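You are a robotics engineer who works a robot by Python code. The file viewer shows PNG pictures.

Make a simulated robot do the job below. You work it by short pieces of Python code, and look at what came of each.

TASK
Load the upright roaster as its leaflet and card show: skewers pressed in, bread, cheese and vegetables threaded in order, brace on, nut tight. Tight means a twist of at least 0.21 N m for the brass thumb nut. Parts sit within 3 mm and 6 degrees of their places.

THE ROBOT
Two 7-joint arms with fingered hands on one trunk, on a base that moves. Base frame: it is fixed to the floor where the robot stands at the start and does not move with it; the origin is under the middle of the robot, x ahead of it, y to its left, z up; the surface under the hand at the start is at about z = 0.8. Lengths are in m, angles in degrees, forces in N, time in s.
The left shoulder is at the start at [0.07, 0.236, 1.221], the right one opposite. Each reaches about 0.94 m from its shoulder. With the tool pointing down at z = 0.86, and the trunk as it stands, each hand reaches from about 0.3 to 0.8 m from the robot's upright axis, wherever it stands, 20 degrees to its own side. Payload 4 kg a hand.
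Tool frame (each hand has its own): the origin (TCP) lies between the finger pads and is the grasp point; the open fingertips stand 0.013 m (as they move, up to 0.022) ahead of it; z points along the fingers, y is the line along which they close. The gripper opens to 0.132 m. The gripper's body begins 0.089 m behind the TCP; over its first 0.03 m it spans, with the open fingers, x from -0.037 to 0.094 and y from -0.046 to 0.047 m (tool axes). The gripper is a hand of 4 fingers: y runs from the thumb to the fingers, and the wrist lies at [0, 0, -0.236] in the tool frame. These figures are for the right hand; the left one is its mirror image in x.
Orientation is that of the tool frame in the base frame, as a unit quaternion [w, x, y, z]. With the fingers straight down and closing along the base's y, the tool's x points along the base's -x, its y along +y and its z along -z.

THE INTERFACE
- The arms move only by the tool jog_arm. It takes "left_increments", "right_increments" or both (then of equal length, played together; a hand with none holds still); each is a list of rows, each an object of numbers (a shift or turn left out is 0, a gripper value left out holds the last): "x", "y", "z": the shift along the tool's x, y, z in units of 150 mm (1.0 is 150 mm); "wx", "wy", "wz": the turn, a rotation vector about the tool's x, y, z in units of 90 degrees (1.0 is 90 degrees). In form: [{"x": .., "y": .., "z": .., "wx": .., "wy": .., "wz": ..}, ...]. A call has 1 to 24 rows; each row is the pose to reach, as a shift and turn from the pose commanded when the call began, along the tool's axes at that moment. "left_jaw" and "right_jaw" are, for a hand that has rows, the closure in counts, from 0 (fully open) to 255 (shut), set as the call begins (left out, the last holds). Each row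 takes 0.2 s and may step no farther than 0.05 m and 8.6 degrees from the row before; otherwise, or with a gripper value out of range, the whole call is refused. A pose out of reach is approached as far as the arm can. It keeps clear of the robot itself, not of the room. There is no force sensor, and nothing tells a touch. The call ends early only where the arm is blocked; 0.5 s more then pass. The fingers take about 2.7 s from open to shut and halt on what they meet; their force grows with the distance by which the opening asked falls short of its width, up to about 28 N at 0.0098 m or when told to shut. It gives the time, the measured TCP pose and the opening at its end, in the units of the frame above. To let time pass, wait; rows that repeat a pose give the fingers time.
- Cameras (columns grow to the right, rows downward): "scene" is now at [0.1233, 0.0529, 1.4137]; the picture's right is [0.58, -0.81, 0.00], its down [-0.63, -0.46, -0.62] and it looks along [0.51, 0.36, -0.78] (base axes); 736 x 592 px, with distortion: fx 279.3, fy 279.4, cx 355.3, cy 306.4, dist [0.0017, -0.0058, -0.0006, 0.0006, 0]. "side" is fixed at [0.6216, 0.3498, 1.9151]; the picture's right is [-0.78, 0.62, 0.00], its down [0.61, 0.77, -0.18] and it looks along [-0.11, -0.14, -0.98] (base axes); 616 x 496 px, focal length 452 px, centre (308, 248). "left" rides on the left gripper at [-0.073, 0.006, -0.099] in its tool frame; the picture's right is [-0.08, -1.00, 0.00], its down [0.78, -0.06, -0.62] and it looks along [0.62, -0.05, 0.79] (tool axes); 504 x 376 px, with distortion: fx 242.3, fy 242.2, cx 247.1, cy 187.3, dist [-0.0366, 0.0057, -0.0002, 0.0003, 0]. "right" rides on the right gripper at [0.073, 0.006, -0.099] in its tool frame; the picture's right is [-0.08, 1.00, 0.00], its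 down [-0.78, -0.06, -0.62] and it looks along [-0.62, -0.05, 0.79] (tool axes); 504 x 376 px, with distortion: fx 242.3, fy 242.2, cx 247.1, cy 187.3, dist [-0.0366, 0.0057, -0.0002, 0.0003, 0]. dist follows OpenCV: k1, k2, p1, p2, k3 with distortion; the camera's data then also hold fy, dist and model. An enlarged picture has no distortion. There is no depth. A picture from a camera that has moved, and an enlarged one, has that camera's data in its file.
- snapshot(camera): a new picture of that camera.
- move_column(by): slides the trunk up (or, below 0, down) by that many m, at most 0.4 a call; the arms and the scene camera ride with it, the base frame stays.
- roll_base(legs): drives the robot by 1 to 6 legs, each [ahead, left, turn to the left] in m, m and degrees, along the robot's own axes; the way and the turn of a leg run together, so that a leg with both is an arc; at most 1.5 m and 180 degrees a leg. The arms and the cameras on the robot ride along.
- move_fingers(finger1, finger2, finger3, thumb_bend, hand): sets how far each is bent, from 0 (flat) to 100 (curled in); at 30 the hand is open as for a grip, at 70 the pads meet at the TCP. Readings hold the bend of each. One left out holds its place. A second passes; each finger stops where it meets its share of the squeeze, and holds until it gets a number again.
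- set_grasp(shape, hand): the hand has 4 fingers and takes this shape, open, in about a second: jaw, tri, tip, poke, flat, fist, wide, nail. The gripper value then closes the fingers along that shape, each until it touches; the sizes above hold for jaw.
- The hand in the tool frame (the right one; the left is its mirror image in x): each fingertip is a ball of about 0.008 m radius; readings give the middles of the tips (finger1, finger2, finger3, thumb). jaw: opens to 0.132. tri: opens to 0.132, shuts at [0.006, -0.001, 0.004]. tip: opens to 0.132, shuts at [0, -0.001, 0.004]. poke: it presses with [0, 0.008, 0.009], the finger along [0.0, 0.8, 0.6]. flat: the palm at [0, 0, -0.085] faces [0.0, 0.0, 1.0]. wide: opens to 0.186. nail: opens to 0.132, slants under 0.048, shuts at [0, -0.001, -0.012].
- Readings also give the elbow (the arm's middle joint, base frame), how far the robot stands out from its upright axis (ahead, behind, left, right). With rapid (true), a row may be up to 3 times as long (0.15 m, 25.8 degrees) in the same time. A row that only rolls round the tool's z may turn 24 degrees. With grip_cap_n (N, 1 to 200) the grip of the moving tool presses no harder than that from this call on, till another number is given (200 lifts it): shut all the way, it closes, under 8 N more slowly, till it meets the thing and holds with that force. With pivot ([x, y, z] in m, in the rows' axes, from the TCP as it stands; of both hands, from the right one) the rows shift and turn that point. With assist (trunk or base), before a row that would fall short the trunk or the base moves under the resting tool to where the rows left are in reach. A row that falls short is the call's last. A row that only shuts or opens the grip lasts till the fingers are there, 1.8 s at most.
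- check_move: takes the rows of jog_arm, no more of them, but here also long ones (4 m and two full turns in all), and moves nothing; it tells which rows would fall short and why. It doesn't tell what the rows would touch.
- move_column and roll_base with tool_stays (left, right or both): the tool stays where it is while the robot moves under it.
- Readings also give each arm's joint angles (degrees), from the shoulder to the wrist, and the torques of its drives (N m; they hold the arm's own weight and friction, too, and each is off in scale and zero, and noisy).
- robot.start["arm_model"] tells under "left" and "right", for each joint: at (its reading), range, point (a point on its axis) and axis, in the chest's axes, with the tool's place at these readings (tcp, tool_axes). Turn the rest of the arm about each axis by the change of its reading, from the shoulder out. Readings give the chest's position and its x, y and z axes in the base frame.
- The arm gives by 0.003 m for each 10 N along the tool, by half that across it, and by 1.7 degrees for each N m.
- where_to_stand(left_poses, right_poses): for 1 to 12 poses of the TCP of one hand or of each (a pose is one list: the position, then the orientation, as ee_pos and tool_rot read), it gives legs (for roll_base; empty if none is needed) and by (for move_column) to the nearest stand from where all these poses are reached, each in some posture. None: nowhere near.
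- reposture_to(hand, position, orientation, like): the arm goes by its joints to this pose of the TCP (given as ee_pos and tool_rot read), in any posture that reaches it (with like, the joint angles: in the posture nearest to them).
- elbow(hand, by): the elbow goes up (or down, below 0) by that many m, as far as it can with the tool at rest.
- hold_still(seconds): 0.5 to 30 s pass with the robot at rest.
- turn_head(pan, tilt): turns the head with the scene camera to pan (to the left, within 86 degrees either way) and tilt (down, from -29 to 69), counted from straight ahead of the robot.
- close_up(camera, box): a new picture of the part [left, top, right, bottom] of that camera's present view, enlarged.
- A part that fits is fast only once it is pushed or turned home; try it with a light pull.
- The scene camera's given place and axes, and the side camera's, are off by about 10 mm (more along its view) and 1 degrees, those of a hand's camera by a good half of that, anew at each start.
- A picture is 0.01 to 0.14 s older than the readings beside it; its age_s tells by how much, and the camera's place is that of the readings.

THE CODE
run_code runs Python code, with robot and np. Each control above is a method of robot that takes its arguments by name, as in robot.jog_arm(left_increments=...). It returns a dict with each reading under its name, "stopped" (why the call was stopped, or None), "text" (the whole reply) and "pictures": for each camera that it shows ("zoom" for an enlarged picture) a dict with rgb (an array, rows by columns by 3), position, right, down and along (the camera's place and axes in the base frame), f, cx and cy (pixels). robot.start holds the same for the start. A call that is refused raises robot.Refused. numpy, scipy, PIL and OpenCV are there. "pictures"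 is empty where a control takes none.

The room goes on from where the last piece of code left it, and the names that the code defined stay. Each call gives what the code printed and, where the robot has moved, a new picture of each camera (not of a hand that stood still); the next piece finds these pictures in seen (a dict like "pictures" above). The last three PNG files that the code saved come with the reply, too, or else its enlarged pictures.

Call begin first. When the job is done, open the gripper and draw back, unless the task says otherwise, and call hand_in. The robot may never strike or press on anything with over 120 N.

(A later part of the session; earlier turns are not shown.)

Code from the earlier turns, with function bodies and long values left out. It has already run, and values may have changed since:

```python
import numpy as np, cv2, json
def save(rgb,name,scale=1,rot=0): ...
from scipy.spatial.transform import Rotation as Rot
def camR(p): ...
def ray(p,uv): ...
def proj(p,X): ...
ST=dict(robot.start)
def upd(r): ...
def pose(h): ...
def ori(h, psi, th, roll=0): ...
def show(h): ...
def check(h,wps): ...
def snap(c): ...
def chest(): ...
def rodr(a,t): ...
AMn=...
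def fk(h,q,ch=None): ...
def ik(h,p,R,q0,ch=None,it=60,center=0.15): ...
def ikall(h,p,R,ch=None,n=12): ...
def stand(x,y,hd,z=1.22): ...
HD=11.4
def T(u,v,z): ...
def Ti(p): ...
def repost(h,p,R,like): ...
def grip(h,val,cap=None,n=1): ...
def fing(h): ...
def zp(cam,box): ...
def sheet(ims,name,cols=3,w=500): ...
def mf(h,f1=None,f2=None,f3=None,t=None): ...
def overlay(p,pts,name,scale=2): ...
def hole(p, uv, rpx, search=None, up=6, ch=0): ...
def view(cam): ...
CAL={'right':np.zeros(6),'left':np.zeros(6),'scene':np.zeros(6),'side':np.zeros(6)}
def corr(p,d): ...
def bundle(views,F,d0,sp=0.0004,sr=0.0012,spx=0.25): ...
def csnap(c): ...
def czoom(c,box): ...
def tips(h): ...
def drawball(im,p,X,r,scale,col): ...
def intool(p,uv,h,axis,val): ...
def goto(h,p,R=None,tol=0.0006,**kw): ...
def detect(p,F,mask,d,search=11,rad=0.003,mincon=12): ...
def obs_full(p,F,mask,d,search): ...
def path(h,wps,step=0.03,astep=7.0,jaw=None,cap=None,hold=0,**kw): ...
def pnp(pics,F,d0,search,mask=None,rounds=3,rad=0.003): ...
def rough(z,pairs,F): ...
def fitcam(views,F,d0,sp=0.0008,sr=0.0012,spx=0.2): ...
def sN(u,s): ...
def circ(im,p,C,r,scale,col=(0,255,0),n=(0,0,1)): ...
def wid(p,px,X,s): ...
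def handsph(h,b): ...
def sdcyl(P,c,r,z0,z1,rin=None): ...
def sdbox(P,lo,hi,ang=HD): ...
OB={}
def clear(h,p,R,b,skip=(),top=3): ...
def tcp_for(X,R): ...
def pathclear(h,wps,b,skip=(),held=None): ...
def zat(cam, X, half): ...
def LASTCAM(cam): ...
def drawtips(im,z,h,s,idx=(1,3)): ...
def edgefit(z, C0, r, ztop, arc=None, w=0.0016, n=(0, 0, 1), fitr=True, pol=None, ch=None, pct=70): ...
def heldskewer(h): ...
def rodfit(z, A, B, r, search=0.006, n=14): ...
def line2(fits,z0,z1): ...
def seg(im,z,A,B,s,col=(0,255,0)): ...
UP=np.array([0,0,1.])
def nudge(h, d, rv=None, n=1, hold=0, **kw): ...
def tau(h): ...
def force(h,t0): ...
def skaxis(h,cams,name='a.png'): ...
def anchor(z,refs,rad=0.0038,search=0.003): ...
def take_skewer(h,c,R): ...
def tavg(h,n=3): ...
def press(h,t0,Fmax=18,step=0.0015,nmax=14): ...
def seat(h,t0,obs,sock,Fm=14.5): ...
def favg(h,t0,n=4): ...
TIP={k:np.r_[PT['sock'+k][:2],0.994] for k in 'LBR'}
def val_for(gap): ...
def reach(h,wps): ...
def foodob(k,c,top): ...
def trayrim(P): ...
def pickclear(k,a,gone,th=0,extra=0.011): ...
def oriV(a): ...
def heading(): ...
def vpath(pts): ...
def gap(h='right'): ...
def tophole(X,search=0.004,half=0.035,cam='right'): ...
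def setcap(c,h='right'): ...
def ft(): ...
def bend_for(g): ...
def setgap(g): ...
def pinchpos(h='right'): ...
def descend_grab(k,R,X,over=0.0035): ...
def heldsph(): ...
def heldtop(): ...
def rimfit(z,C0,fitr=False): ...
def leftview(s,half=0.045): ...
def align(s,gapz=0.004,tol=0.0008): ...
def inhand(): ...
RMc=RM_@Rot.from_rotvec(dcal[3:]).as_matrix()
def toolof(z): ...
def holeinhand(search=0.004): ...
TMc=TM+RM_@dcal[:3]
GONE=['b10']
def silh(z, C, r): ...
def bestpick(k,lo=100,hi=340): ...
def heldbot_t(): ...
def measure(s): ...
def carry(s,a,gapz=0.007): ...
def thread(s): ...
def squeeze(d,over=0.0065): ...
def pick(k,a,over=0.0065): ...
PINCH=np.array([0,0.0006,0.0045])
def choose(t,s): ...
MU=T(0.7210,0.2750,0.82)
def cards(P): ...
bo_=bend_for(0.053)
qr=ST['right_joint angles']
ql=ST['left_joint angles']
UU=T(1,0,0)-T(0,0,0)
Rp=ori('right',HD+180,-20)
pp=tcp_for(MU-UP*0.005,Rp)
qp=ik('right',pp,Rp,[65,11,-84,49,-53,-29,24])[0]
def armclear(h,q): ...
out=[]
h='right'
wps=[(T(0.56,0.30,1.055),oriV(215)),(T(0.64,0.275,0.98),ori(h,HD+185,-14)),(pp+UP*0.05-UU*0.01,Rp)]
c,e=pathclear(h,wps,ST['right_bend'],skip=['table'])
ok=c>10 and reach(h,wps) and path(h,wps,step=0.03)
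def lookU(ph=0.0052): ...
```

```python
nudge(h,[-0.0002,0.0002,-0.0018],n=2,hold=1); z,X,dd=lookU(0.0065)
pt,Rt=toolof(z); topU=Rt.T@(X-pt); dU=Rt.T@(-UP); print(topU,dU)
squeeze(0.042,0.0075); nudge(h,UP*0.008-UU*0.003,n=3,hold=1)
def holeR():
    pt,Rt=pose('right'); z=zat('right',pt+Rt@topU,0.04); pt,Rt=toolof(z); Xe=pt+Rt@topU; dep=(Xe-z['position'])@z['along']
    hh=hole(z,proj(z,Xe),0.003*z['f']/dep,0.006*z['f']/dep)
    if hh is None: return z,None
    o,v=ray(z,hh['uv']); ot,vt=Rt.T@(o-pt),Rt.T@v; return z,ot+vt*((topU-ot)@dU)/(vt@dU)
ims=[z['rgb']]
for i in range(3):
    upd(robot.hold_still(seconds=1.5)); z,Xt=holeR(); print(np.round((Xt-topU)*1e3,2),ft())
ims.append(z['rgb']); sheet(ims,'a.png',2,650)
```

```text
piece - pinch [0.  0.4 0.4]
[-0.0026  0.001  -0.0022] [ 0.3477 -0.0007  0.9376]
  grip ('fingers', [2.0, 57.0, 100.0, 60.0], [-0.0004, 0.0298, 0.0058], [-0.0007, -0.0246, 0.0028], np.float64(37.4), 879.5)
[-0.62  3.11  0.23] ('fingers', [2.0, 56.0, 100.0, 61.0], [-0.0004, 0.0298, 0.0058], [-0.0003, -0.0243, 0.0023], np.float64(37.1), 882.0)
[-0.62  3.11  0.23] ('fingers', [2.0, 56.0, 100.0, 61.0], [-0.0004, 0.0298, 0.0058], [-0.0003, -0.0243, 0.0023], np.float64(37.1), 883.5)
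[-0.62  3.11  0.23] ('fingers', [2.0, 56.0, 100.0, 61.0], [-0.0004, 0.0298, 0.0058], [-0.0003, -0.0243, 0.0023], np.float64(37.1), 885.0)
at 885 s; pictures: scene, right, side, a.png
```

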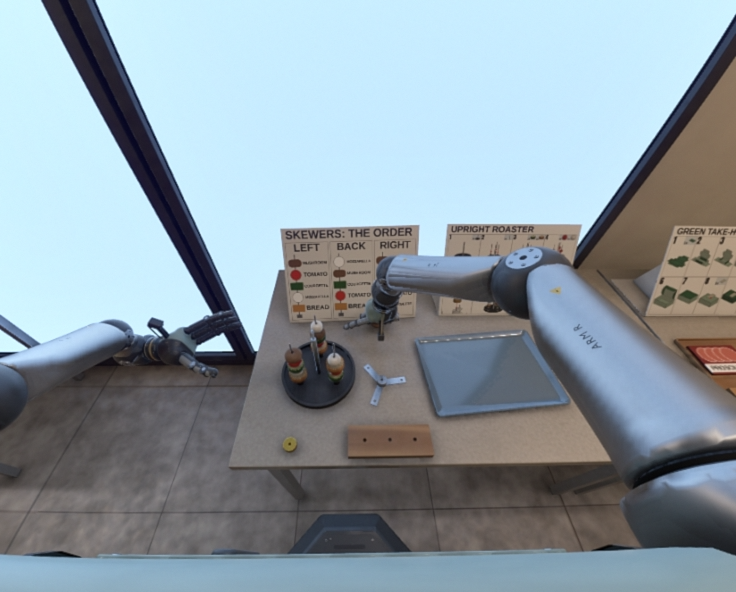

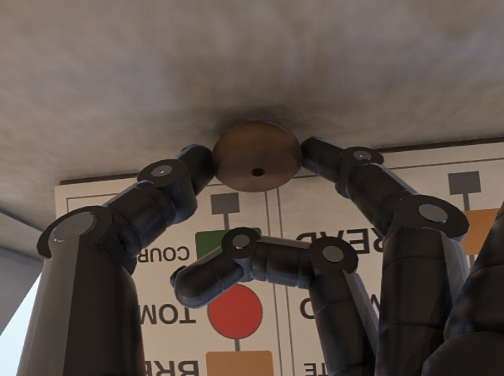

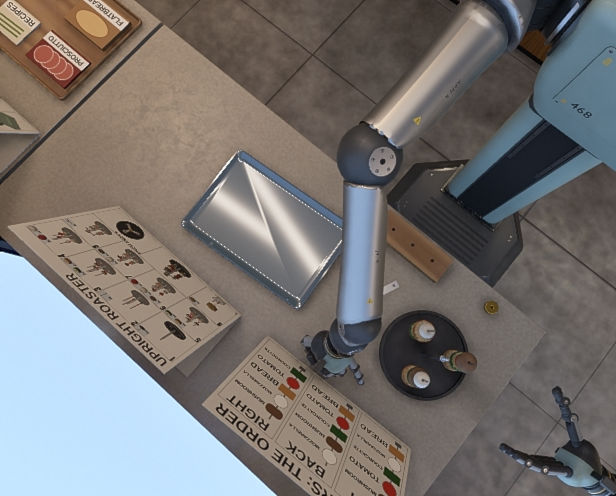

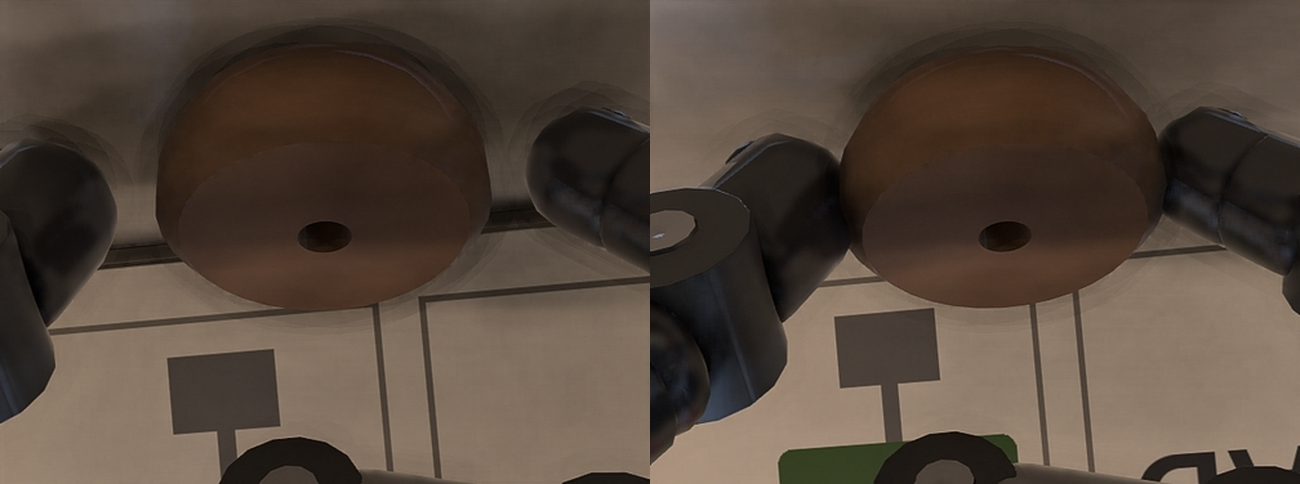

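```python
topU=Xt.copy(); cU=topU+dU*0.0065
C=T(0.52,0.19,1.06); phi=105; yaw=15
G=Rot.from_rotvec(UP*np.radians(yaw)).as_matrix()@Rot.from_rotvec(UU*np.radians(phi)).as_matrix(); RR=G@Rp; RL=ori('left',HD-90+yaw,180-phi)
Rm=Rot.from_rotvec(UU*np.radians(45)).as_matrix()@Rp
wps=[(T(0.68,0.26,0.88),Rp),(T(0.58,0.21,0.96),Rm),(C-RR@cU,RR)]
c,e=pathclear('right',wps,ST['right_bend'],skip=['table']); ok=c>8 and reach('right',wps) and path('right',wps,step=0.015,astep=4,hold=1); print(ok)
z,Xt=holeR(); print(np.round((Xt-topU)*1e3,2),ft()); show('right')
setcap(12,'left'); b_=bend_for(0.058); mf('left',0,b_,100,b_); mf('left',0,b_,100,b_); fing('left'); print(gap('left'))
save(zat('left',C,0.08)['rgb'],'a.png',2)
```

```text
clear [(30.9, 'cards', 'th_2', 0), (54.0, 'rim', 'f1_2', 3), (76.1, 'stackB', 'f1_2', 8), (88.2, 'stackR', 'f1_2', 13)] ikerr 0.0 margin 26 elbow z 1.164
True
[ 0.15  0.14 -0.06] ('fingers', [2.0, 56.0, 100.0, 61.0], [-0.0004, 0.0298, 0.0058], [-0.0003, -0.0243, 0.0023], np.float64(37.1), 893.4)
right [0.4711 0.2842 1.055 ] (np.float64(26.35), np.float64(126.18), np.float64(74.52)) gap 0.1144 q [41.7, 59.2, -82.7, 83.0, 31.4, 69.7, 82.1] t 893.4
fingers gap 0.1542 [0.0, 43.0, 61.0, 34.0] [[-0.0235, 0.1045, -0.014], [-0.0001, 0.0518, 0.0093], [0.0227, 0.0204, 0.0099], [0.0006, -0.0626, 0.007]]
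0.0974
at 896 s; pictures: scene, right, left, side, a.png
```

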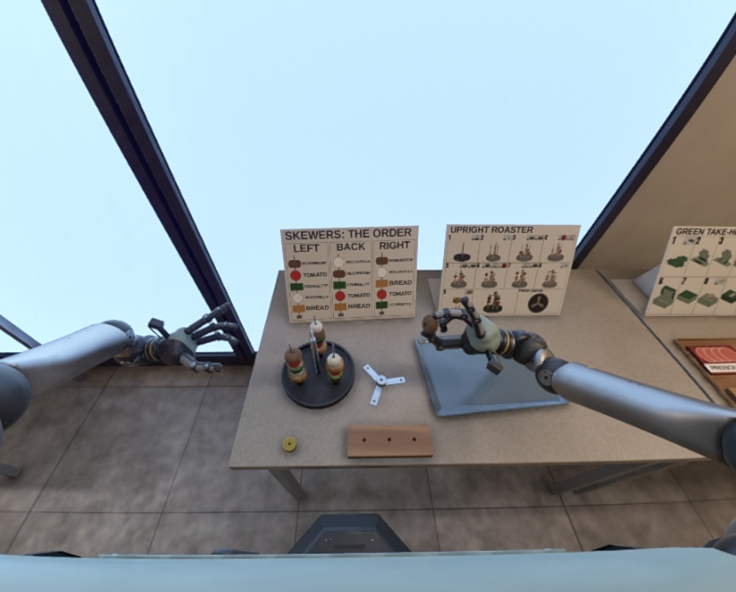

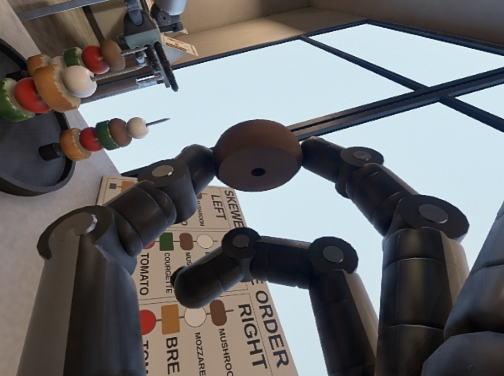

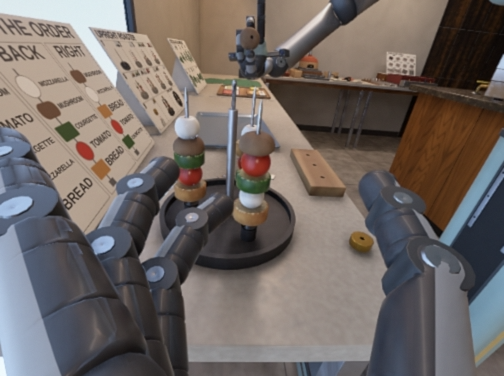

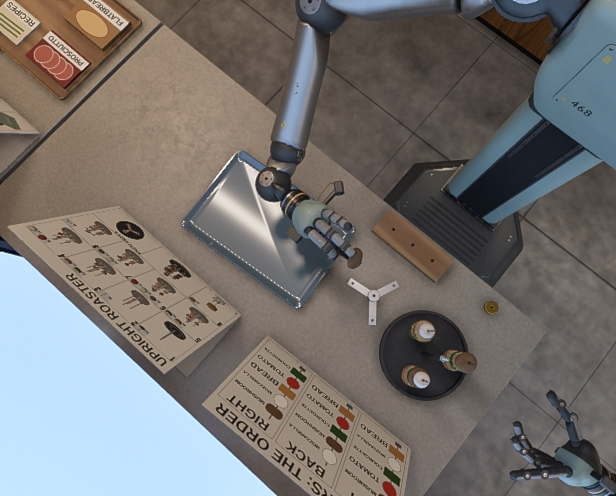

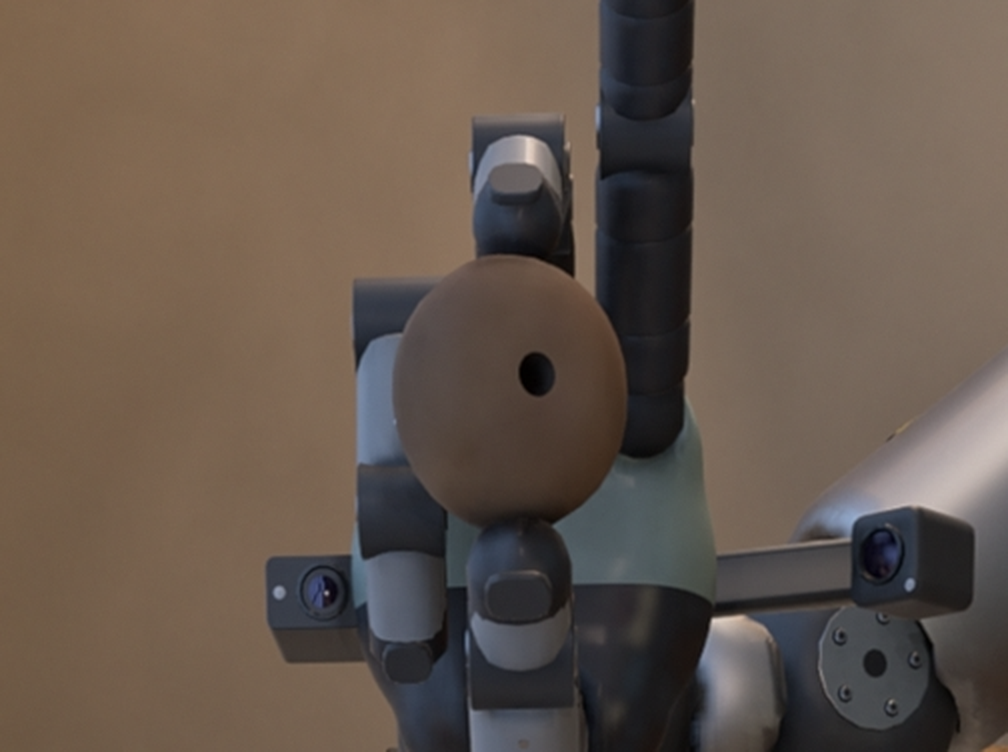

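```python
upd(robot.hold_still(seconds=1.0)); fing('left')
for i in range(4):
    r=mf('left',0,b_,100,b_); fing('left')
    if abs(gap('left')-0.058)<0.002 and ST['left_bend'][2]>97: break
print(r['text'][:600]); print(gap('left'), ft())
```

```text
fingers gap 0.1493 [0.0, 48.0, 75.0, 38.0] [[-0.0226, 0.1058, -0.0161], [-0.0002, 0.0441, 0.0088], [0.0223, -0.0021, 0.0012], [0.0, -0.0546, 0.0071]]
fingers gap 0.1329 [0.0, 53.0, 85.0, 53.0] [[-0.0226, 0.1058, -0.0161], [0.0, 0.0366, 0.0054], [0.0228, -0.0184, -0.0128], [0.0003, -0.0393, 0.0047]]
fingers gap 0.1324 [0.0, 53.0, 90.0, 53.0] [[-0.0226, 0.1058, -0.0161], [0.0, 0.0366, 0.0054], [0.0232, -0.0211, -0.0239], [-0.0005, -0.0382, 0.0039]]
fingers gap 0.1324 [0.0, 53.0, 94.0, 53.0] [[-0.0226, 0.1058, -0.0161], [0.0, 0.0366, 0.0054], [0.0237, -0.0224, -0.0328], [-0.0005, -0.0382, 0.0039]]
fingers gap 0.1324 [0.0, 53.0, 98.0, 53.0] [[-0.0226, 0.1058, -0.0161], [0.0, 0.0366, 0.0054], [0.0231, -0.0221, -0.0404], [-0.0005, -0.0382, 0.0039]]
time_s: 902.4
left_ee_pos: [0.3883, 0.7547, 0.9778]
left_tool_rot: [0.577, 0.424, 0.5, -0.488]
left_finger_gap: 0.1324
left_shape: fingers
left_bend: [0.0, 53.0, 98.0, 53.0]
left_fingertips: [[-0.0226, 0.1058, -0.0161], [0.0, 0.0366, 0.0054], [0.0231, -0.0221, -0.0404], [-0.0005, -0.0382, 0.0039]]
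left_joint angles: [56.5, 47.6, -94.9, 43.9, -42.4, 103.3, 100.5]
left_joint torques: [17.43, 7.67, 5.17, -0.64, 0.28, 1.04, 0.02]
left_elbow: [0.1228, 0.8833, 1.1912]
right_ee_pos: [0.4711, 0.2841, 1.0549]
right_tool_rot: [-0.076, -0.001, 0.612, 0.787]
right_finger_gap: 0.1144
right_shape: fingers
r
0.057800000000000004 ('fingers', [2.0, 56.0, 100.0, 61.0], [-0.0004, 0.0298, 0.0058], [-0.0003, -0.0243, 0.0023], np.float64(37.1), 902.4)
at 902 s; pictures: scene, left, side
```

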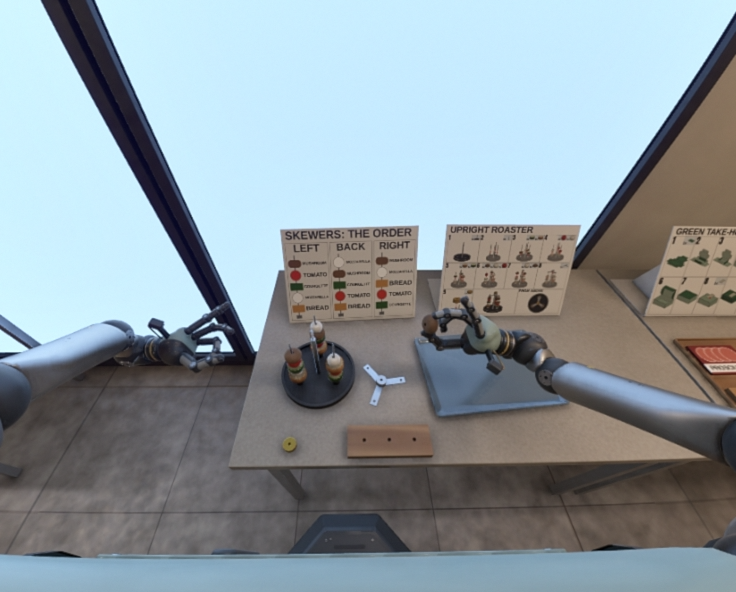

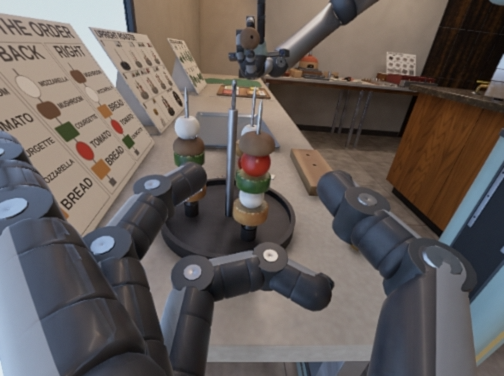

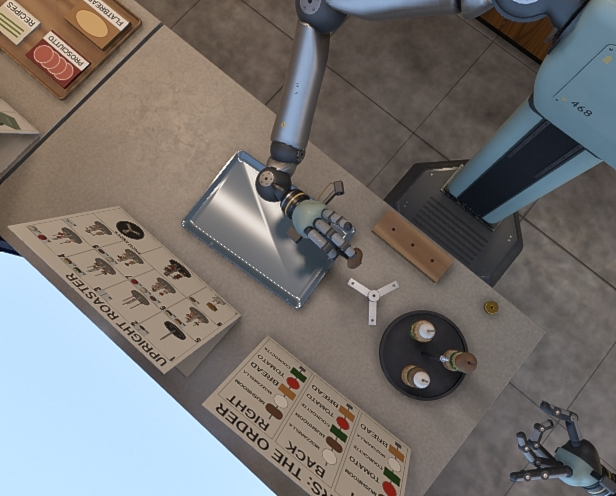

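```python
d=CAL['right']; Rn=RMc@Rot.from_rotvec(-d[3:]).as_matrix(); tn=TMc-Rn@d[:3]; M=np.diag([-1.,1,1])
RnL=np.stack([-M@Rn[:,0],M@Rn[:,1],M@Rn[:,2]],1); d=CAL['left']; TMcL=M@tn+RnL@d[:3]; RMcL=RnL@Rot.from_rotvec(d[3:]).as_matrix(); print(tn,TMcL)
def toolL(z):
    Rt=camR(z)@RMcL.T; return np.array(z['position'])-Rt@TMcL,Rt
z=csnap('left'); print(toolL(z)[0]-pose('left')[0])
def mushR():
    z,Xt=holeR(); pt,Rt=toolof(z); return pt+Rt@(Xt+dU*0.0065),Rt@dU
Cm,dm=mushR(); print(Ti(Cm),dm,-RL[:,2])
pre=tcp_for(Cm+dm*0.06,RL); p0,R0=pose('left')
wps=[(T(0.52,0.62,1.12),ori('left',HD-88,88)),(T(0.50,0.40,1.12),RL),(pre,RL)]
c,e=pathclear('left',wps,ST['left_bend']); ok=c>20 and reach('left',wps) and path('left',wps,step=0.025,hold=1); print(ok); show('left')
Cm,dm=mushR(); z=zat('left',Cm,0.06); im=overlay(z,{'top':Cm+dm*0.0135,'c':Cm},None,1)
z2=zat('scene',Cm,0.12); sheet([im,z2['rgb']],'a.png',2,650)
```

```text
[ 0.073   0.006  -0.0988] [-0.0728  0.0135 -0.0954]
[-0.0001 -0.0021  0.0026]
[0.5192 0.1885 1.059 ] [-0.4321  0.8618  0.2658] [-0.4295  0.8652  0.2588]
clear [(64.2, 'skR', 'block', 52), (81.9, 'post', 'block', 46), (98.7, 'skL', 'f3_1', 29), (125.9, 'stackL', 'th_2', 1)] ikerr 0.0 margin 15 elbow z 1.05
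True
left [0.4425 0.3428 1.08  ] (np.float64(-63.67), np.float64(75.19), np.float64(-0.28)) gap 0.1324 q [25.0, 23.9, -36.4, 113.7, -47.6, -12.5, 135.7] t 908.5
at 909 s; pictures: scene, left, side, a.png
```

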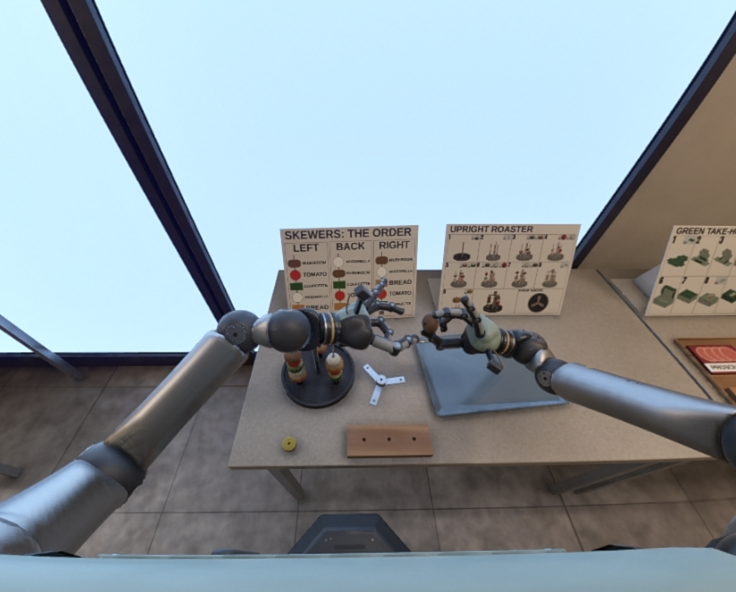

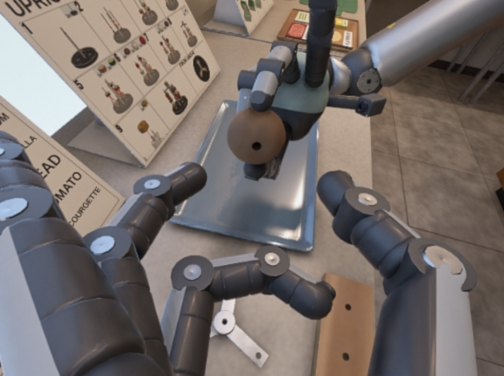

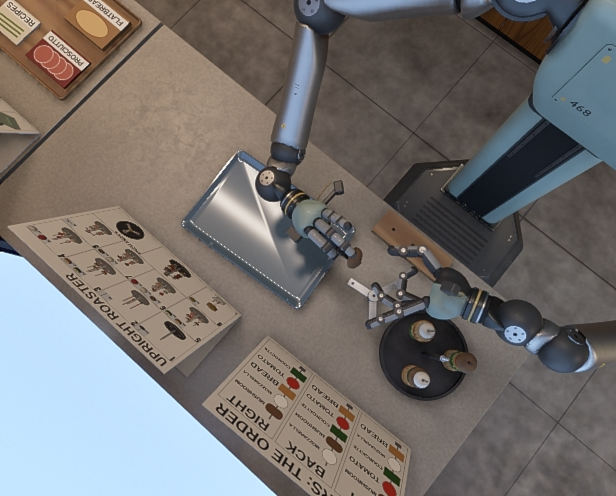

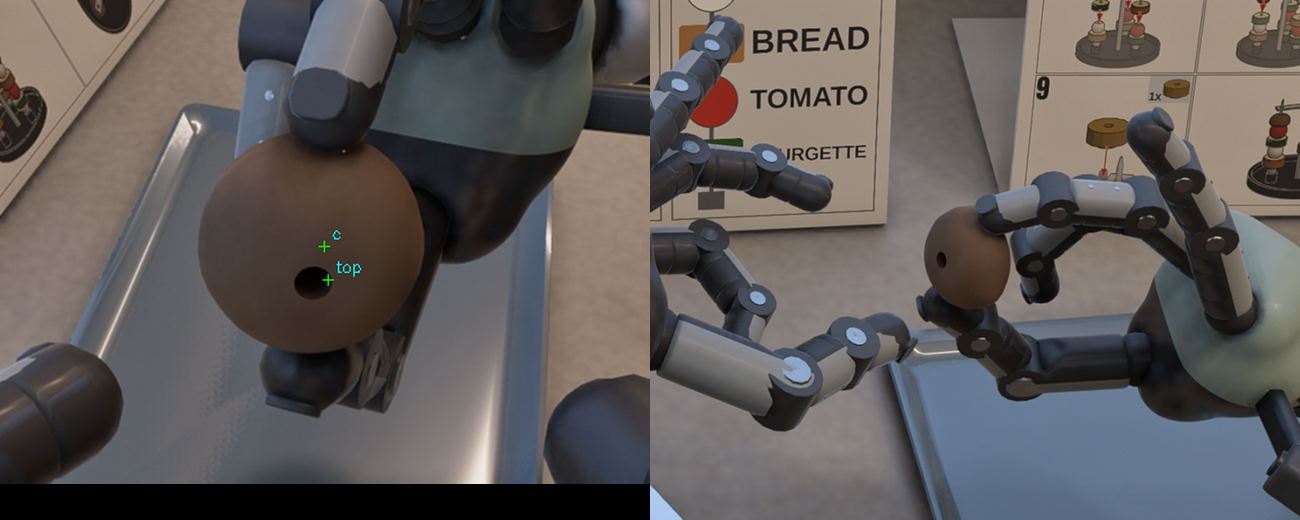

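```python
def mushL(Cg):
    # mushroom's equator centre and top hole in the left tool frame
    z=zat('left',Cg,0.045); pt,Rt=toolL(z); Xe=Cg-Rt[:,2]*0.0135; dep=(Xe-z['position'])@z['along']
    hh=hole(z,proj(z,Xe),0.003*z['f']/dep,0.006*z['f']/dep); X1=None
    o,v=ray(z,hh['uv']); X1=o+v*((Xe-o)@Rt[:,2])/(v@Rt[:,2]); C1=X1+Rt[:,2]*0.0135
    u,ab,e=silh(z,C1,0.021); o2,v2=ray(z,u); dist=0.021*z['f']/ab[0]; dist=np.hypot(dist,0.021*0.85)
    Cs=o2+v2*dist; zs=(Rt.T@(Cs-pt))[2]; zp_=(Rt.T@(C1-pt))[2]
    im=np.array(z['rgb']); cv2.ellipse(im,(int(u[0]),int(u[1])),(int(ab[0]),int(ab[1])),0,0,360,(0,255,0),1)
    ot,vt=Rt.T@(o-pt),Rt.T@v
    return dict(ot=ot,vt=vt,zs=zs,zp=zp_,Cs=Rt.T@(Cs-pt),im=im,e=e,pt=pt,Rt=Rt)
def topat(m,zc): return m['ot']+m['vt']*(zc-0.0135-m['ot'][2])/m['vt'][2]
ims=[]
for back in (0.025,0.008,0.0,0.0):
    Cm,dm=mushR(); m=mushL(Cm); zc=0.5*(m['zs']+m['zp']); t=topat(m,zc); ims.append(m['im'])
    print('z by size',round(m['zs']*1e3,1),'by right arm',round(m['zp']*1e3,1),'top',np.round(t*1e3,1),'sil',np.round(m['Cs']*1e3,1),round(m['e'],2))
    dt=np.r_[t[:2],zc]-np.array([0,0,0.0045])-[0,0,back]
    if np.linalg.norm(dt)>0.0008: nudge('left',pose('left')[1]@dt,n=max(1,int(np.linalg.norm(dt)/0.006)),hold=1)
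Cm,dm=mushR(); m=mushL(Cm); zc=0.5*(m['zs']+m['zp']); t=topat(m,zc)
print('z by size',round(m['zs']*1e3,1),'by right arm',round(m['zp']*1e3,1),'top',np.round(t*1e3,1),'sil',np.round(m['Cs']*1e3,1),round(m['e'],2))
sheet([m['im'],zat('right',Cm,0.05)['rgb'],zat('scene',Cm,0.06)['rgb'],zat('side',Cm,0.06)['rgb']],'a.png',2,650)
```

```text
z by size 61.0 by right arm 65.0 top [ 4.8  1.8 49.5] sil [ 2.5  2.1 61. ] 0.83
z by size 30.1 by right arm 30.9 top [ 0.5  0.  17. ] sil [-1.1  0.1 30.1] 1.17
z by size 13.9 by right arm 15.3 top [0.7 0.2 1.1] sil [-1.6  0.5 13.9] 1.0
z by size 3.6 by right arm 5.7 top [ 0.3 -1.  -8.8] sil [-1.4 -0.7  3.6] 0.89
z by size 2.8 by right arm 4.2 top [ -0.6  -0.8 -10. ] sil [-2.3 -0.5  2.8] 0.9
at 912 s; pictures: scene, left, side, a.png
```

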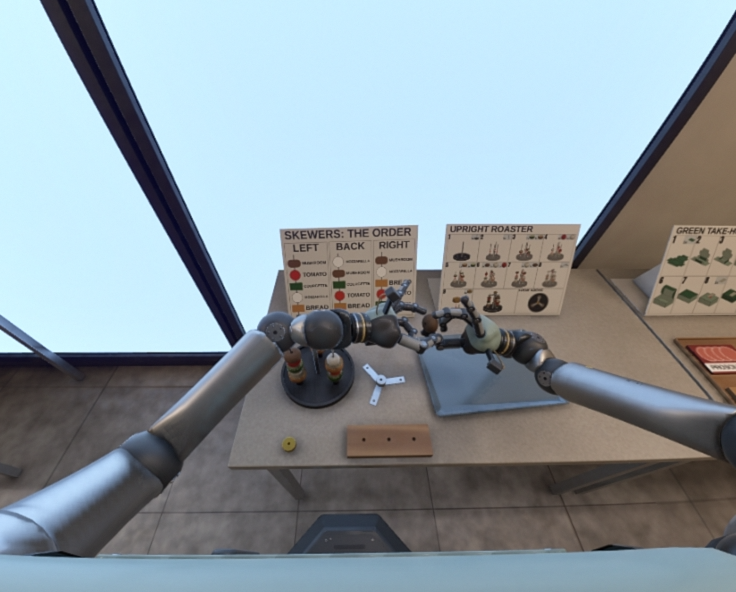

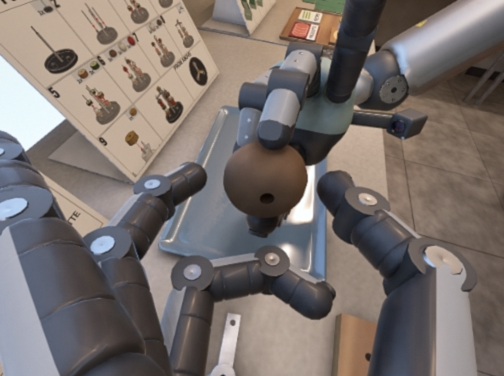

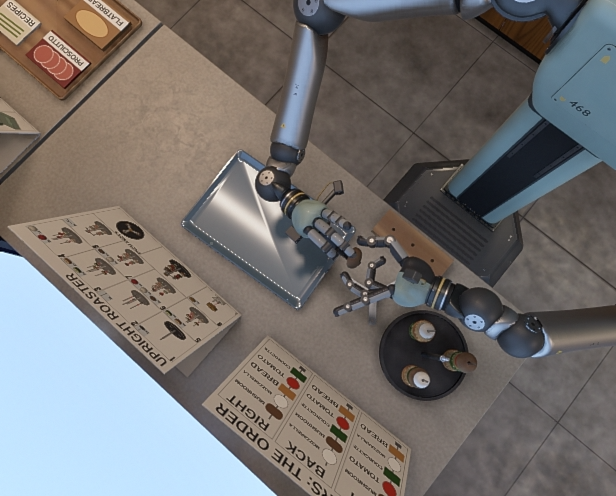

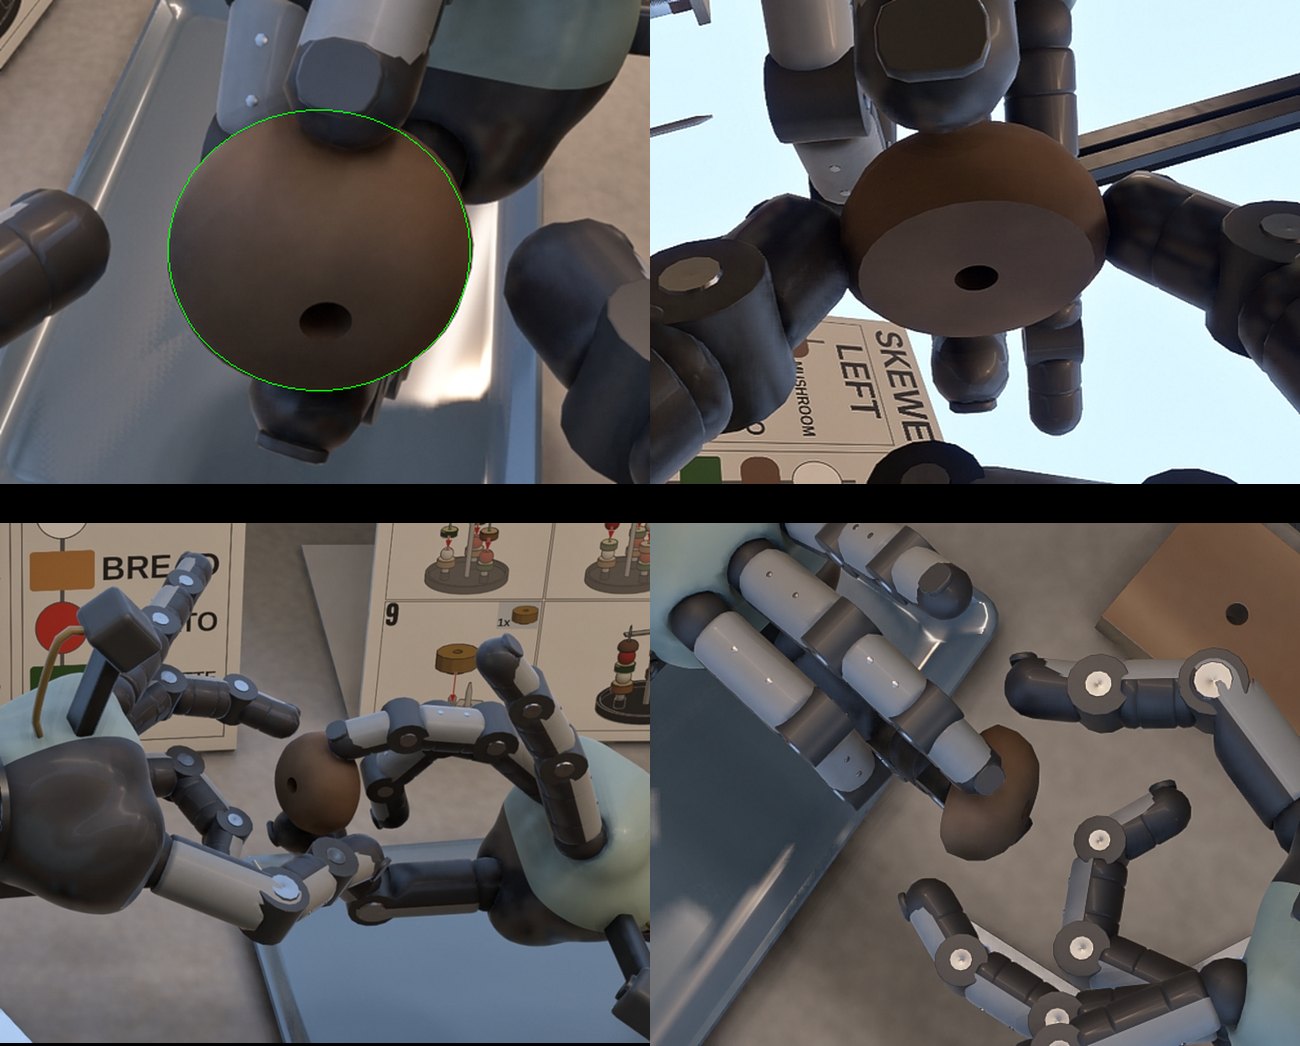

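```python
nudge('left',pose('left')[1]@np.array([-0.0006,-0.002,-0.0005]),hold=1)
def sg(h,g): b=bend_for(g); mf(h,None,b,None,b)
def ftl(): t=ST['left_fingertips']; return ST['left_bend'],t[1],t[3],round(gap('left')*1e3,1)
sg('left',0.050); print(ftl()); sg('left',0.045); print(ftl())
Cm,dm=mushR(); m=mushL(Cm); print(np.round(topat(m,0.5*(m['zs']+m['zp']))*1e3,1),m['zs'],m['zp'])
sheet([m['im'],zat('right',Cm,0.05)['rgb'],zat('scene',Cm,0.06)['rgb'],zat('side',Cm,0.06)['rgb']],'a.png',2,650)
```

```text
([0.0, 55.0, 100.0, 55.0], [-0.0007, 0.0326, 0.0057], [0.0, -0.0355, 0.0039], np.float64(51.1))
([0.0, 56.0, 100.0, 56.0], [-0.0004, 0.0309, 0.0045], [-0.0002, -0.034, 0.0045], np.float64(47.9))
[ 0.6  1.9 -8.8] 0.0036277861804629896 0.0057242032639204
at 914 s; pictures: scene, left, side, a.png
```

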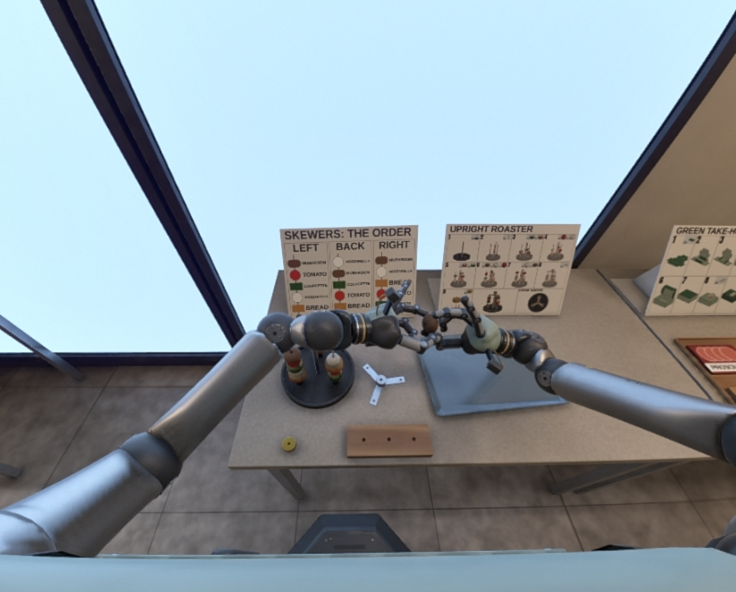

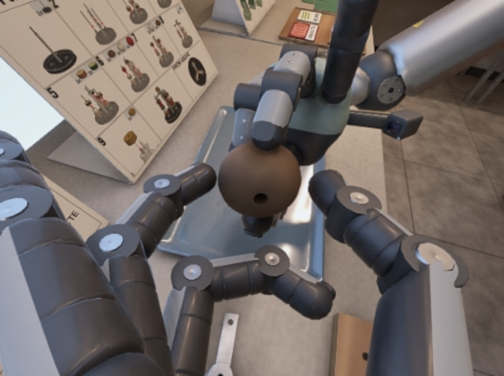

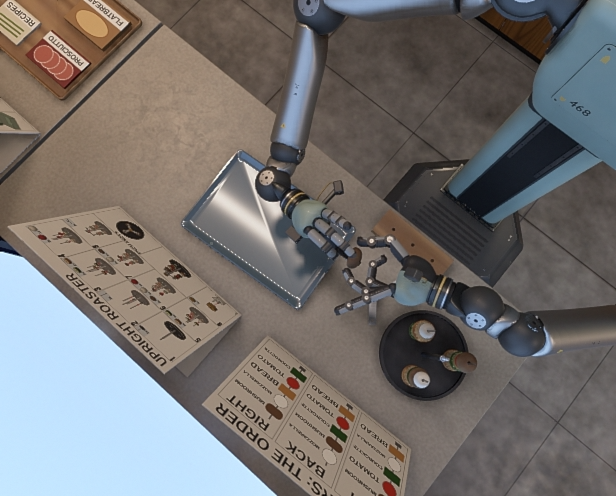

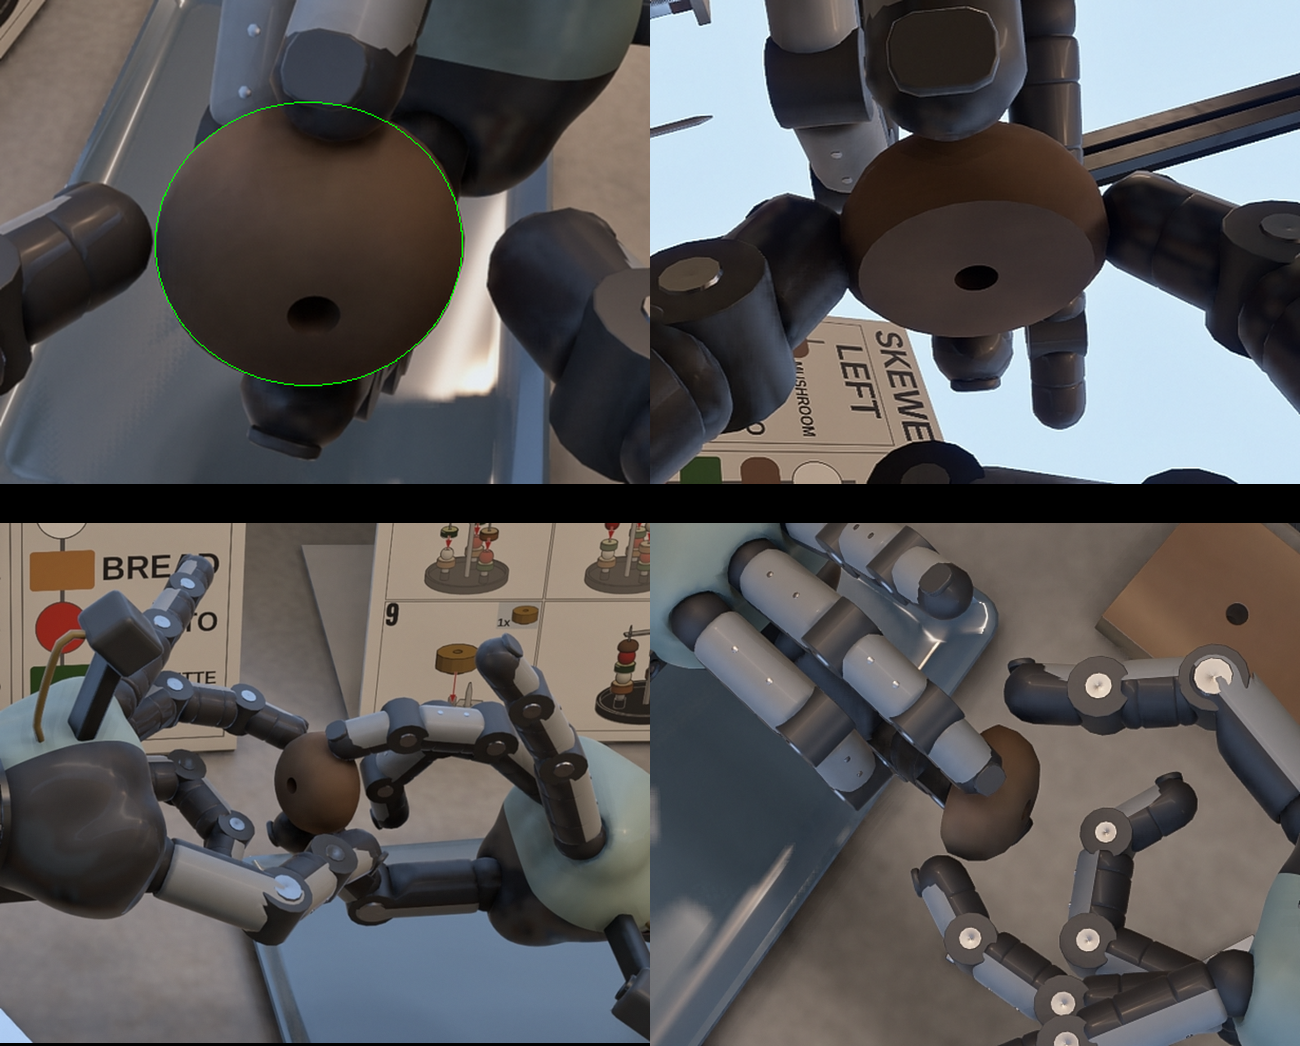

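```python
for g in (0.040,0.0355,0.034,0.0325):
    sg('left',g); print(g,ftl(),ft())
    if gap('left')<0.0385: break
upd(robot.hold_still(seconds=0.6)); print(ftl())
Cm,dm=mushR(); m=mushL(Cm); print(np.round(topat(m,0.5*(m['zs']+m['zp']))*1e3,1),m['zs'],m['zp'])
sheet([m['im'],zat('right',Cm,0.05)['rgb'],zat('scene',Cm,0.06)['rgb'],zat('side',Cm,0.06)['rgb']],'a.png',2,650)
```

```text
0.04 ([0.0, 58.0, 100.0, 58.0], [-0.0001, 0.0281, 0.0055], [-0.0002, -0.0293, 0.0034], np.float64(40.4)) ('fingers', [2.0, 56.0, 100.0, 61.0], [-0.0004, 0.0298, 0.0058], [-0.0003, -0.0243, 0.0023], np.float64(37.1), 915.6)
0.0355 ([0.0, 57.0, 100.0, 60.0], [0.0001, 0.0292, 0.0057], [-0.0002, -0.0263, 0.0042], np.float64(38.5)) ('fingers', [2.0, 56.0, 100.0, 61.0], [-0.0004, 0.0298, 0.0058], [-0.0003, -0.0243, 0.0023], np.float64(37.1), 916.5)
0.034 ([0.0, 58.0, 100.0, 60.0], [0.0003, 0.0273, 0.0063], [-0.0002, -0.0263, 0.0042], np.float64(36.6)) ('fingers', [2.0, 56.0, 100.0, 61.0], [-0.0004, 0.0298, 0.0058], [-0.0003, -0.0243, 0.0023], np.float64(37.1), 917.4)
([0.0, 58.0, 100.0, 59.0], [0.0003, 0.0273, 0.0063], [-0.0003, -0.0271, 0.0041], np.float64(37.4))
[ 0.3  2.  -8.9] 0.003378040790118273 0.005786326967731022
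at 918 s; pictures: scene, left, side, a.png
```

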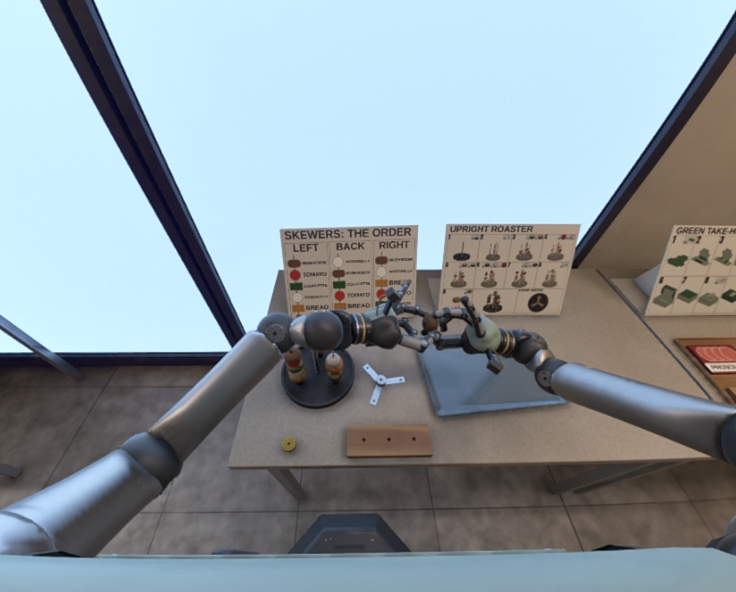

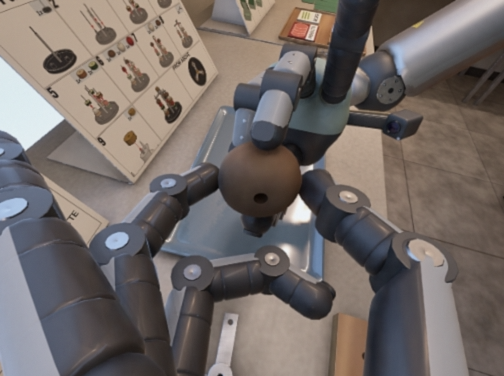

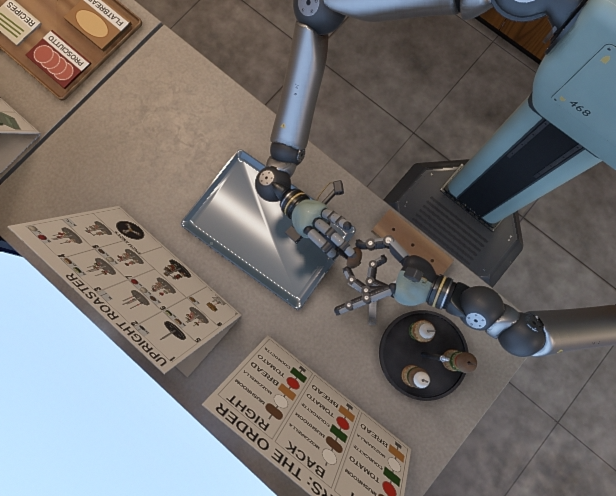

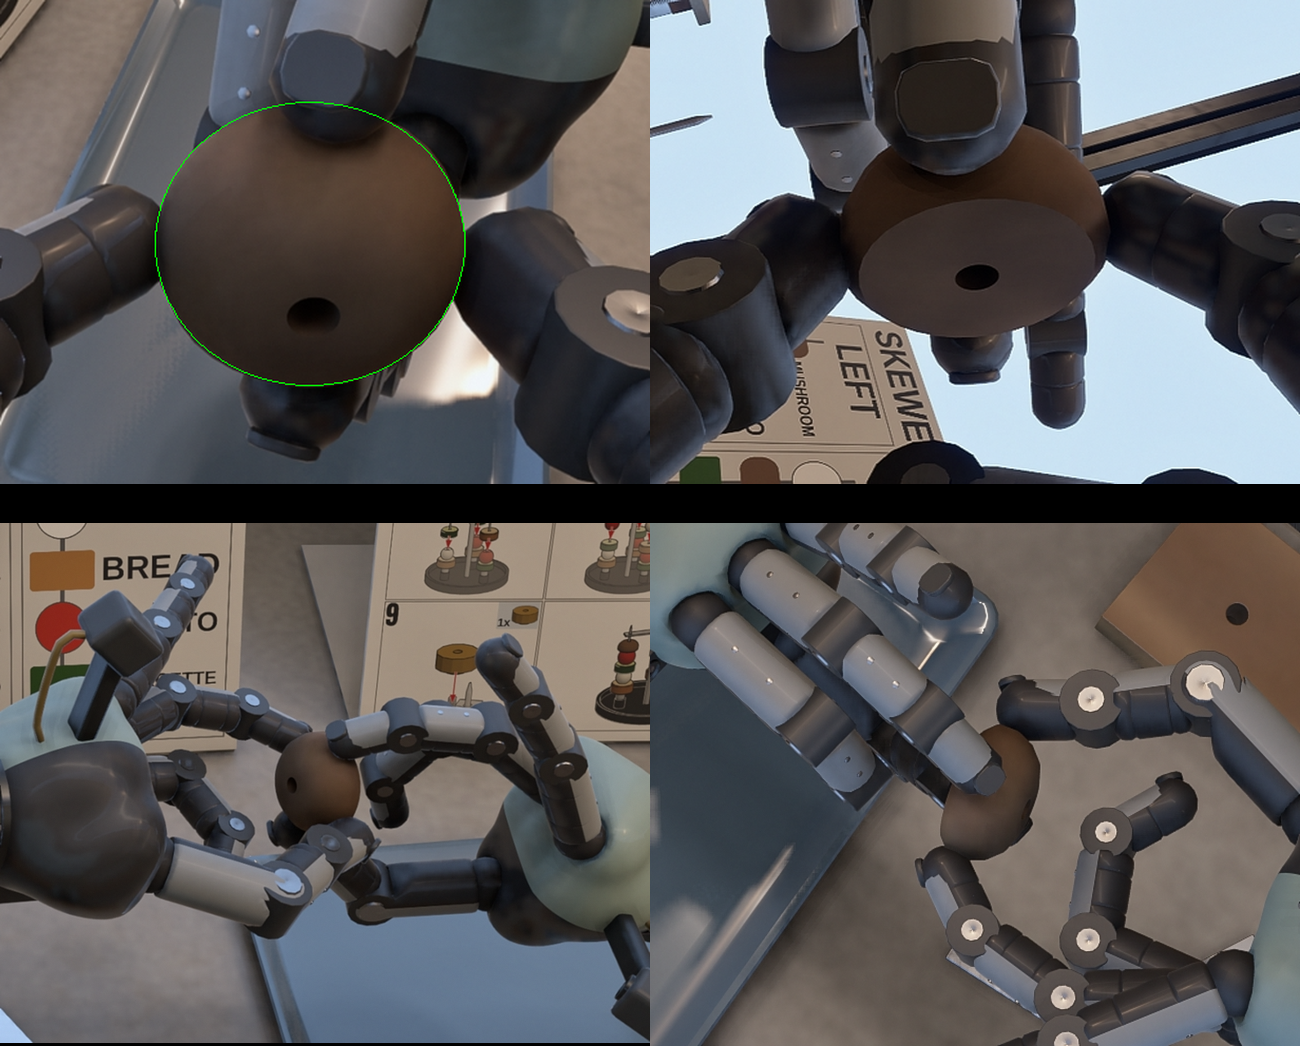

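```python
zcL=0.0045; topL=topat(m,zcL)
def holeL():
    pt,Rt=pose('left'); m=mushL(pt+Rt@(topL+[0,0,0.0135])); return m,topat(m,zcL)
sg('right',0.046); upd(robot.hold_still(seconds=1.0)); m,t=holeL(); print(np.round((t-topL)*1e3,2),np.round(m['Cs']*1e3,1),ftl(),ft())
sg('right',0.056); upd(robot.hold_still(seconds=1.5)); m,t=holeL(); print(np.round((t-topL)*1e3,2),np.round(m['Cs']*1e3,1),ftl(),ft())
if np.abs(t-topL).max()<0.003:
    nudge('right',-dm*0.06,n=6,hold=1); upd(robot.hold_still(seconds=1.5)); m,t=holeL(); print(np.round((t-topL)*1e3,2),np.round(m['Cs']*1e3,1),ftl(),ft())
Cm=pose('left')[0]
sheet([m['im'],zat('right',Cm,0.05)['rgb'],zat('scene',Cm,0.06)['rgb'],zat('side',Cm,0.06)['rgb']],'a.png',2,650)
```

```text
[ 1.7  -0.33 -0.  ] [-1.3  1.6  3. ] ([0.0, 58.0, 100.0, 59.0], [0.0003, 0.0273, 0.0063], [0.0004, -0.0268, 0.002], np.float64(37.1)) ('fingers', [2.0, 56.0, 100.0, 55.0], [0.0003, 0.0313, 0.006], [0.0004, -0.0325, 0.003], np.float64(46.8), 920.6)
[ 1.59 -0.17  0.  ] [-1.2  1.7  2.9] ([0.0, 58.0, 100.0, 59.0], [0.0003, 0.0273, 0.0063], [0.0004, -0.0268, 0.002], np.float64(37.1)) ('fingers', [2.0, 53.0, 100.0, 53.0], [0.0002, 0.0359, 0.0051], [-0.001, -0.0372, 0.0033], np.float64(56.1), 923.1)
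[ 1.43 -0.21 -0.  ] [-1.2  1.6  3. ] ([0.0, 58.0, 100.0, 59.0], [0.0003, 0.0273, 0.0063], [0.0004, -0.0268, 0.002], np.float64(37.1)) ('fingers', [2.0, 53.0, 100.0, 53.0], [0.0002, 0.0359, 0.0051], [-0.001, -0.0372, 0.0033], np.float64(56.1), 926.2)
at 926 s; pictures: scene, right, side, a.png
```

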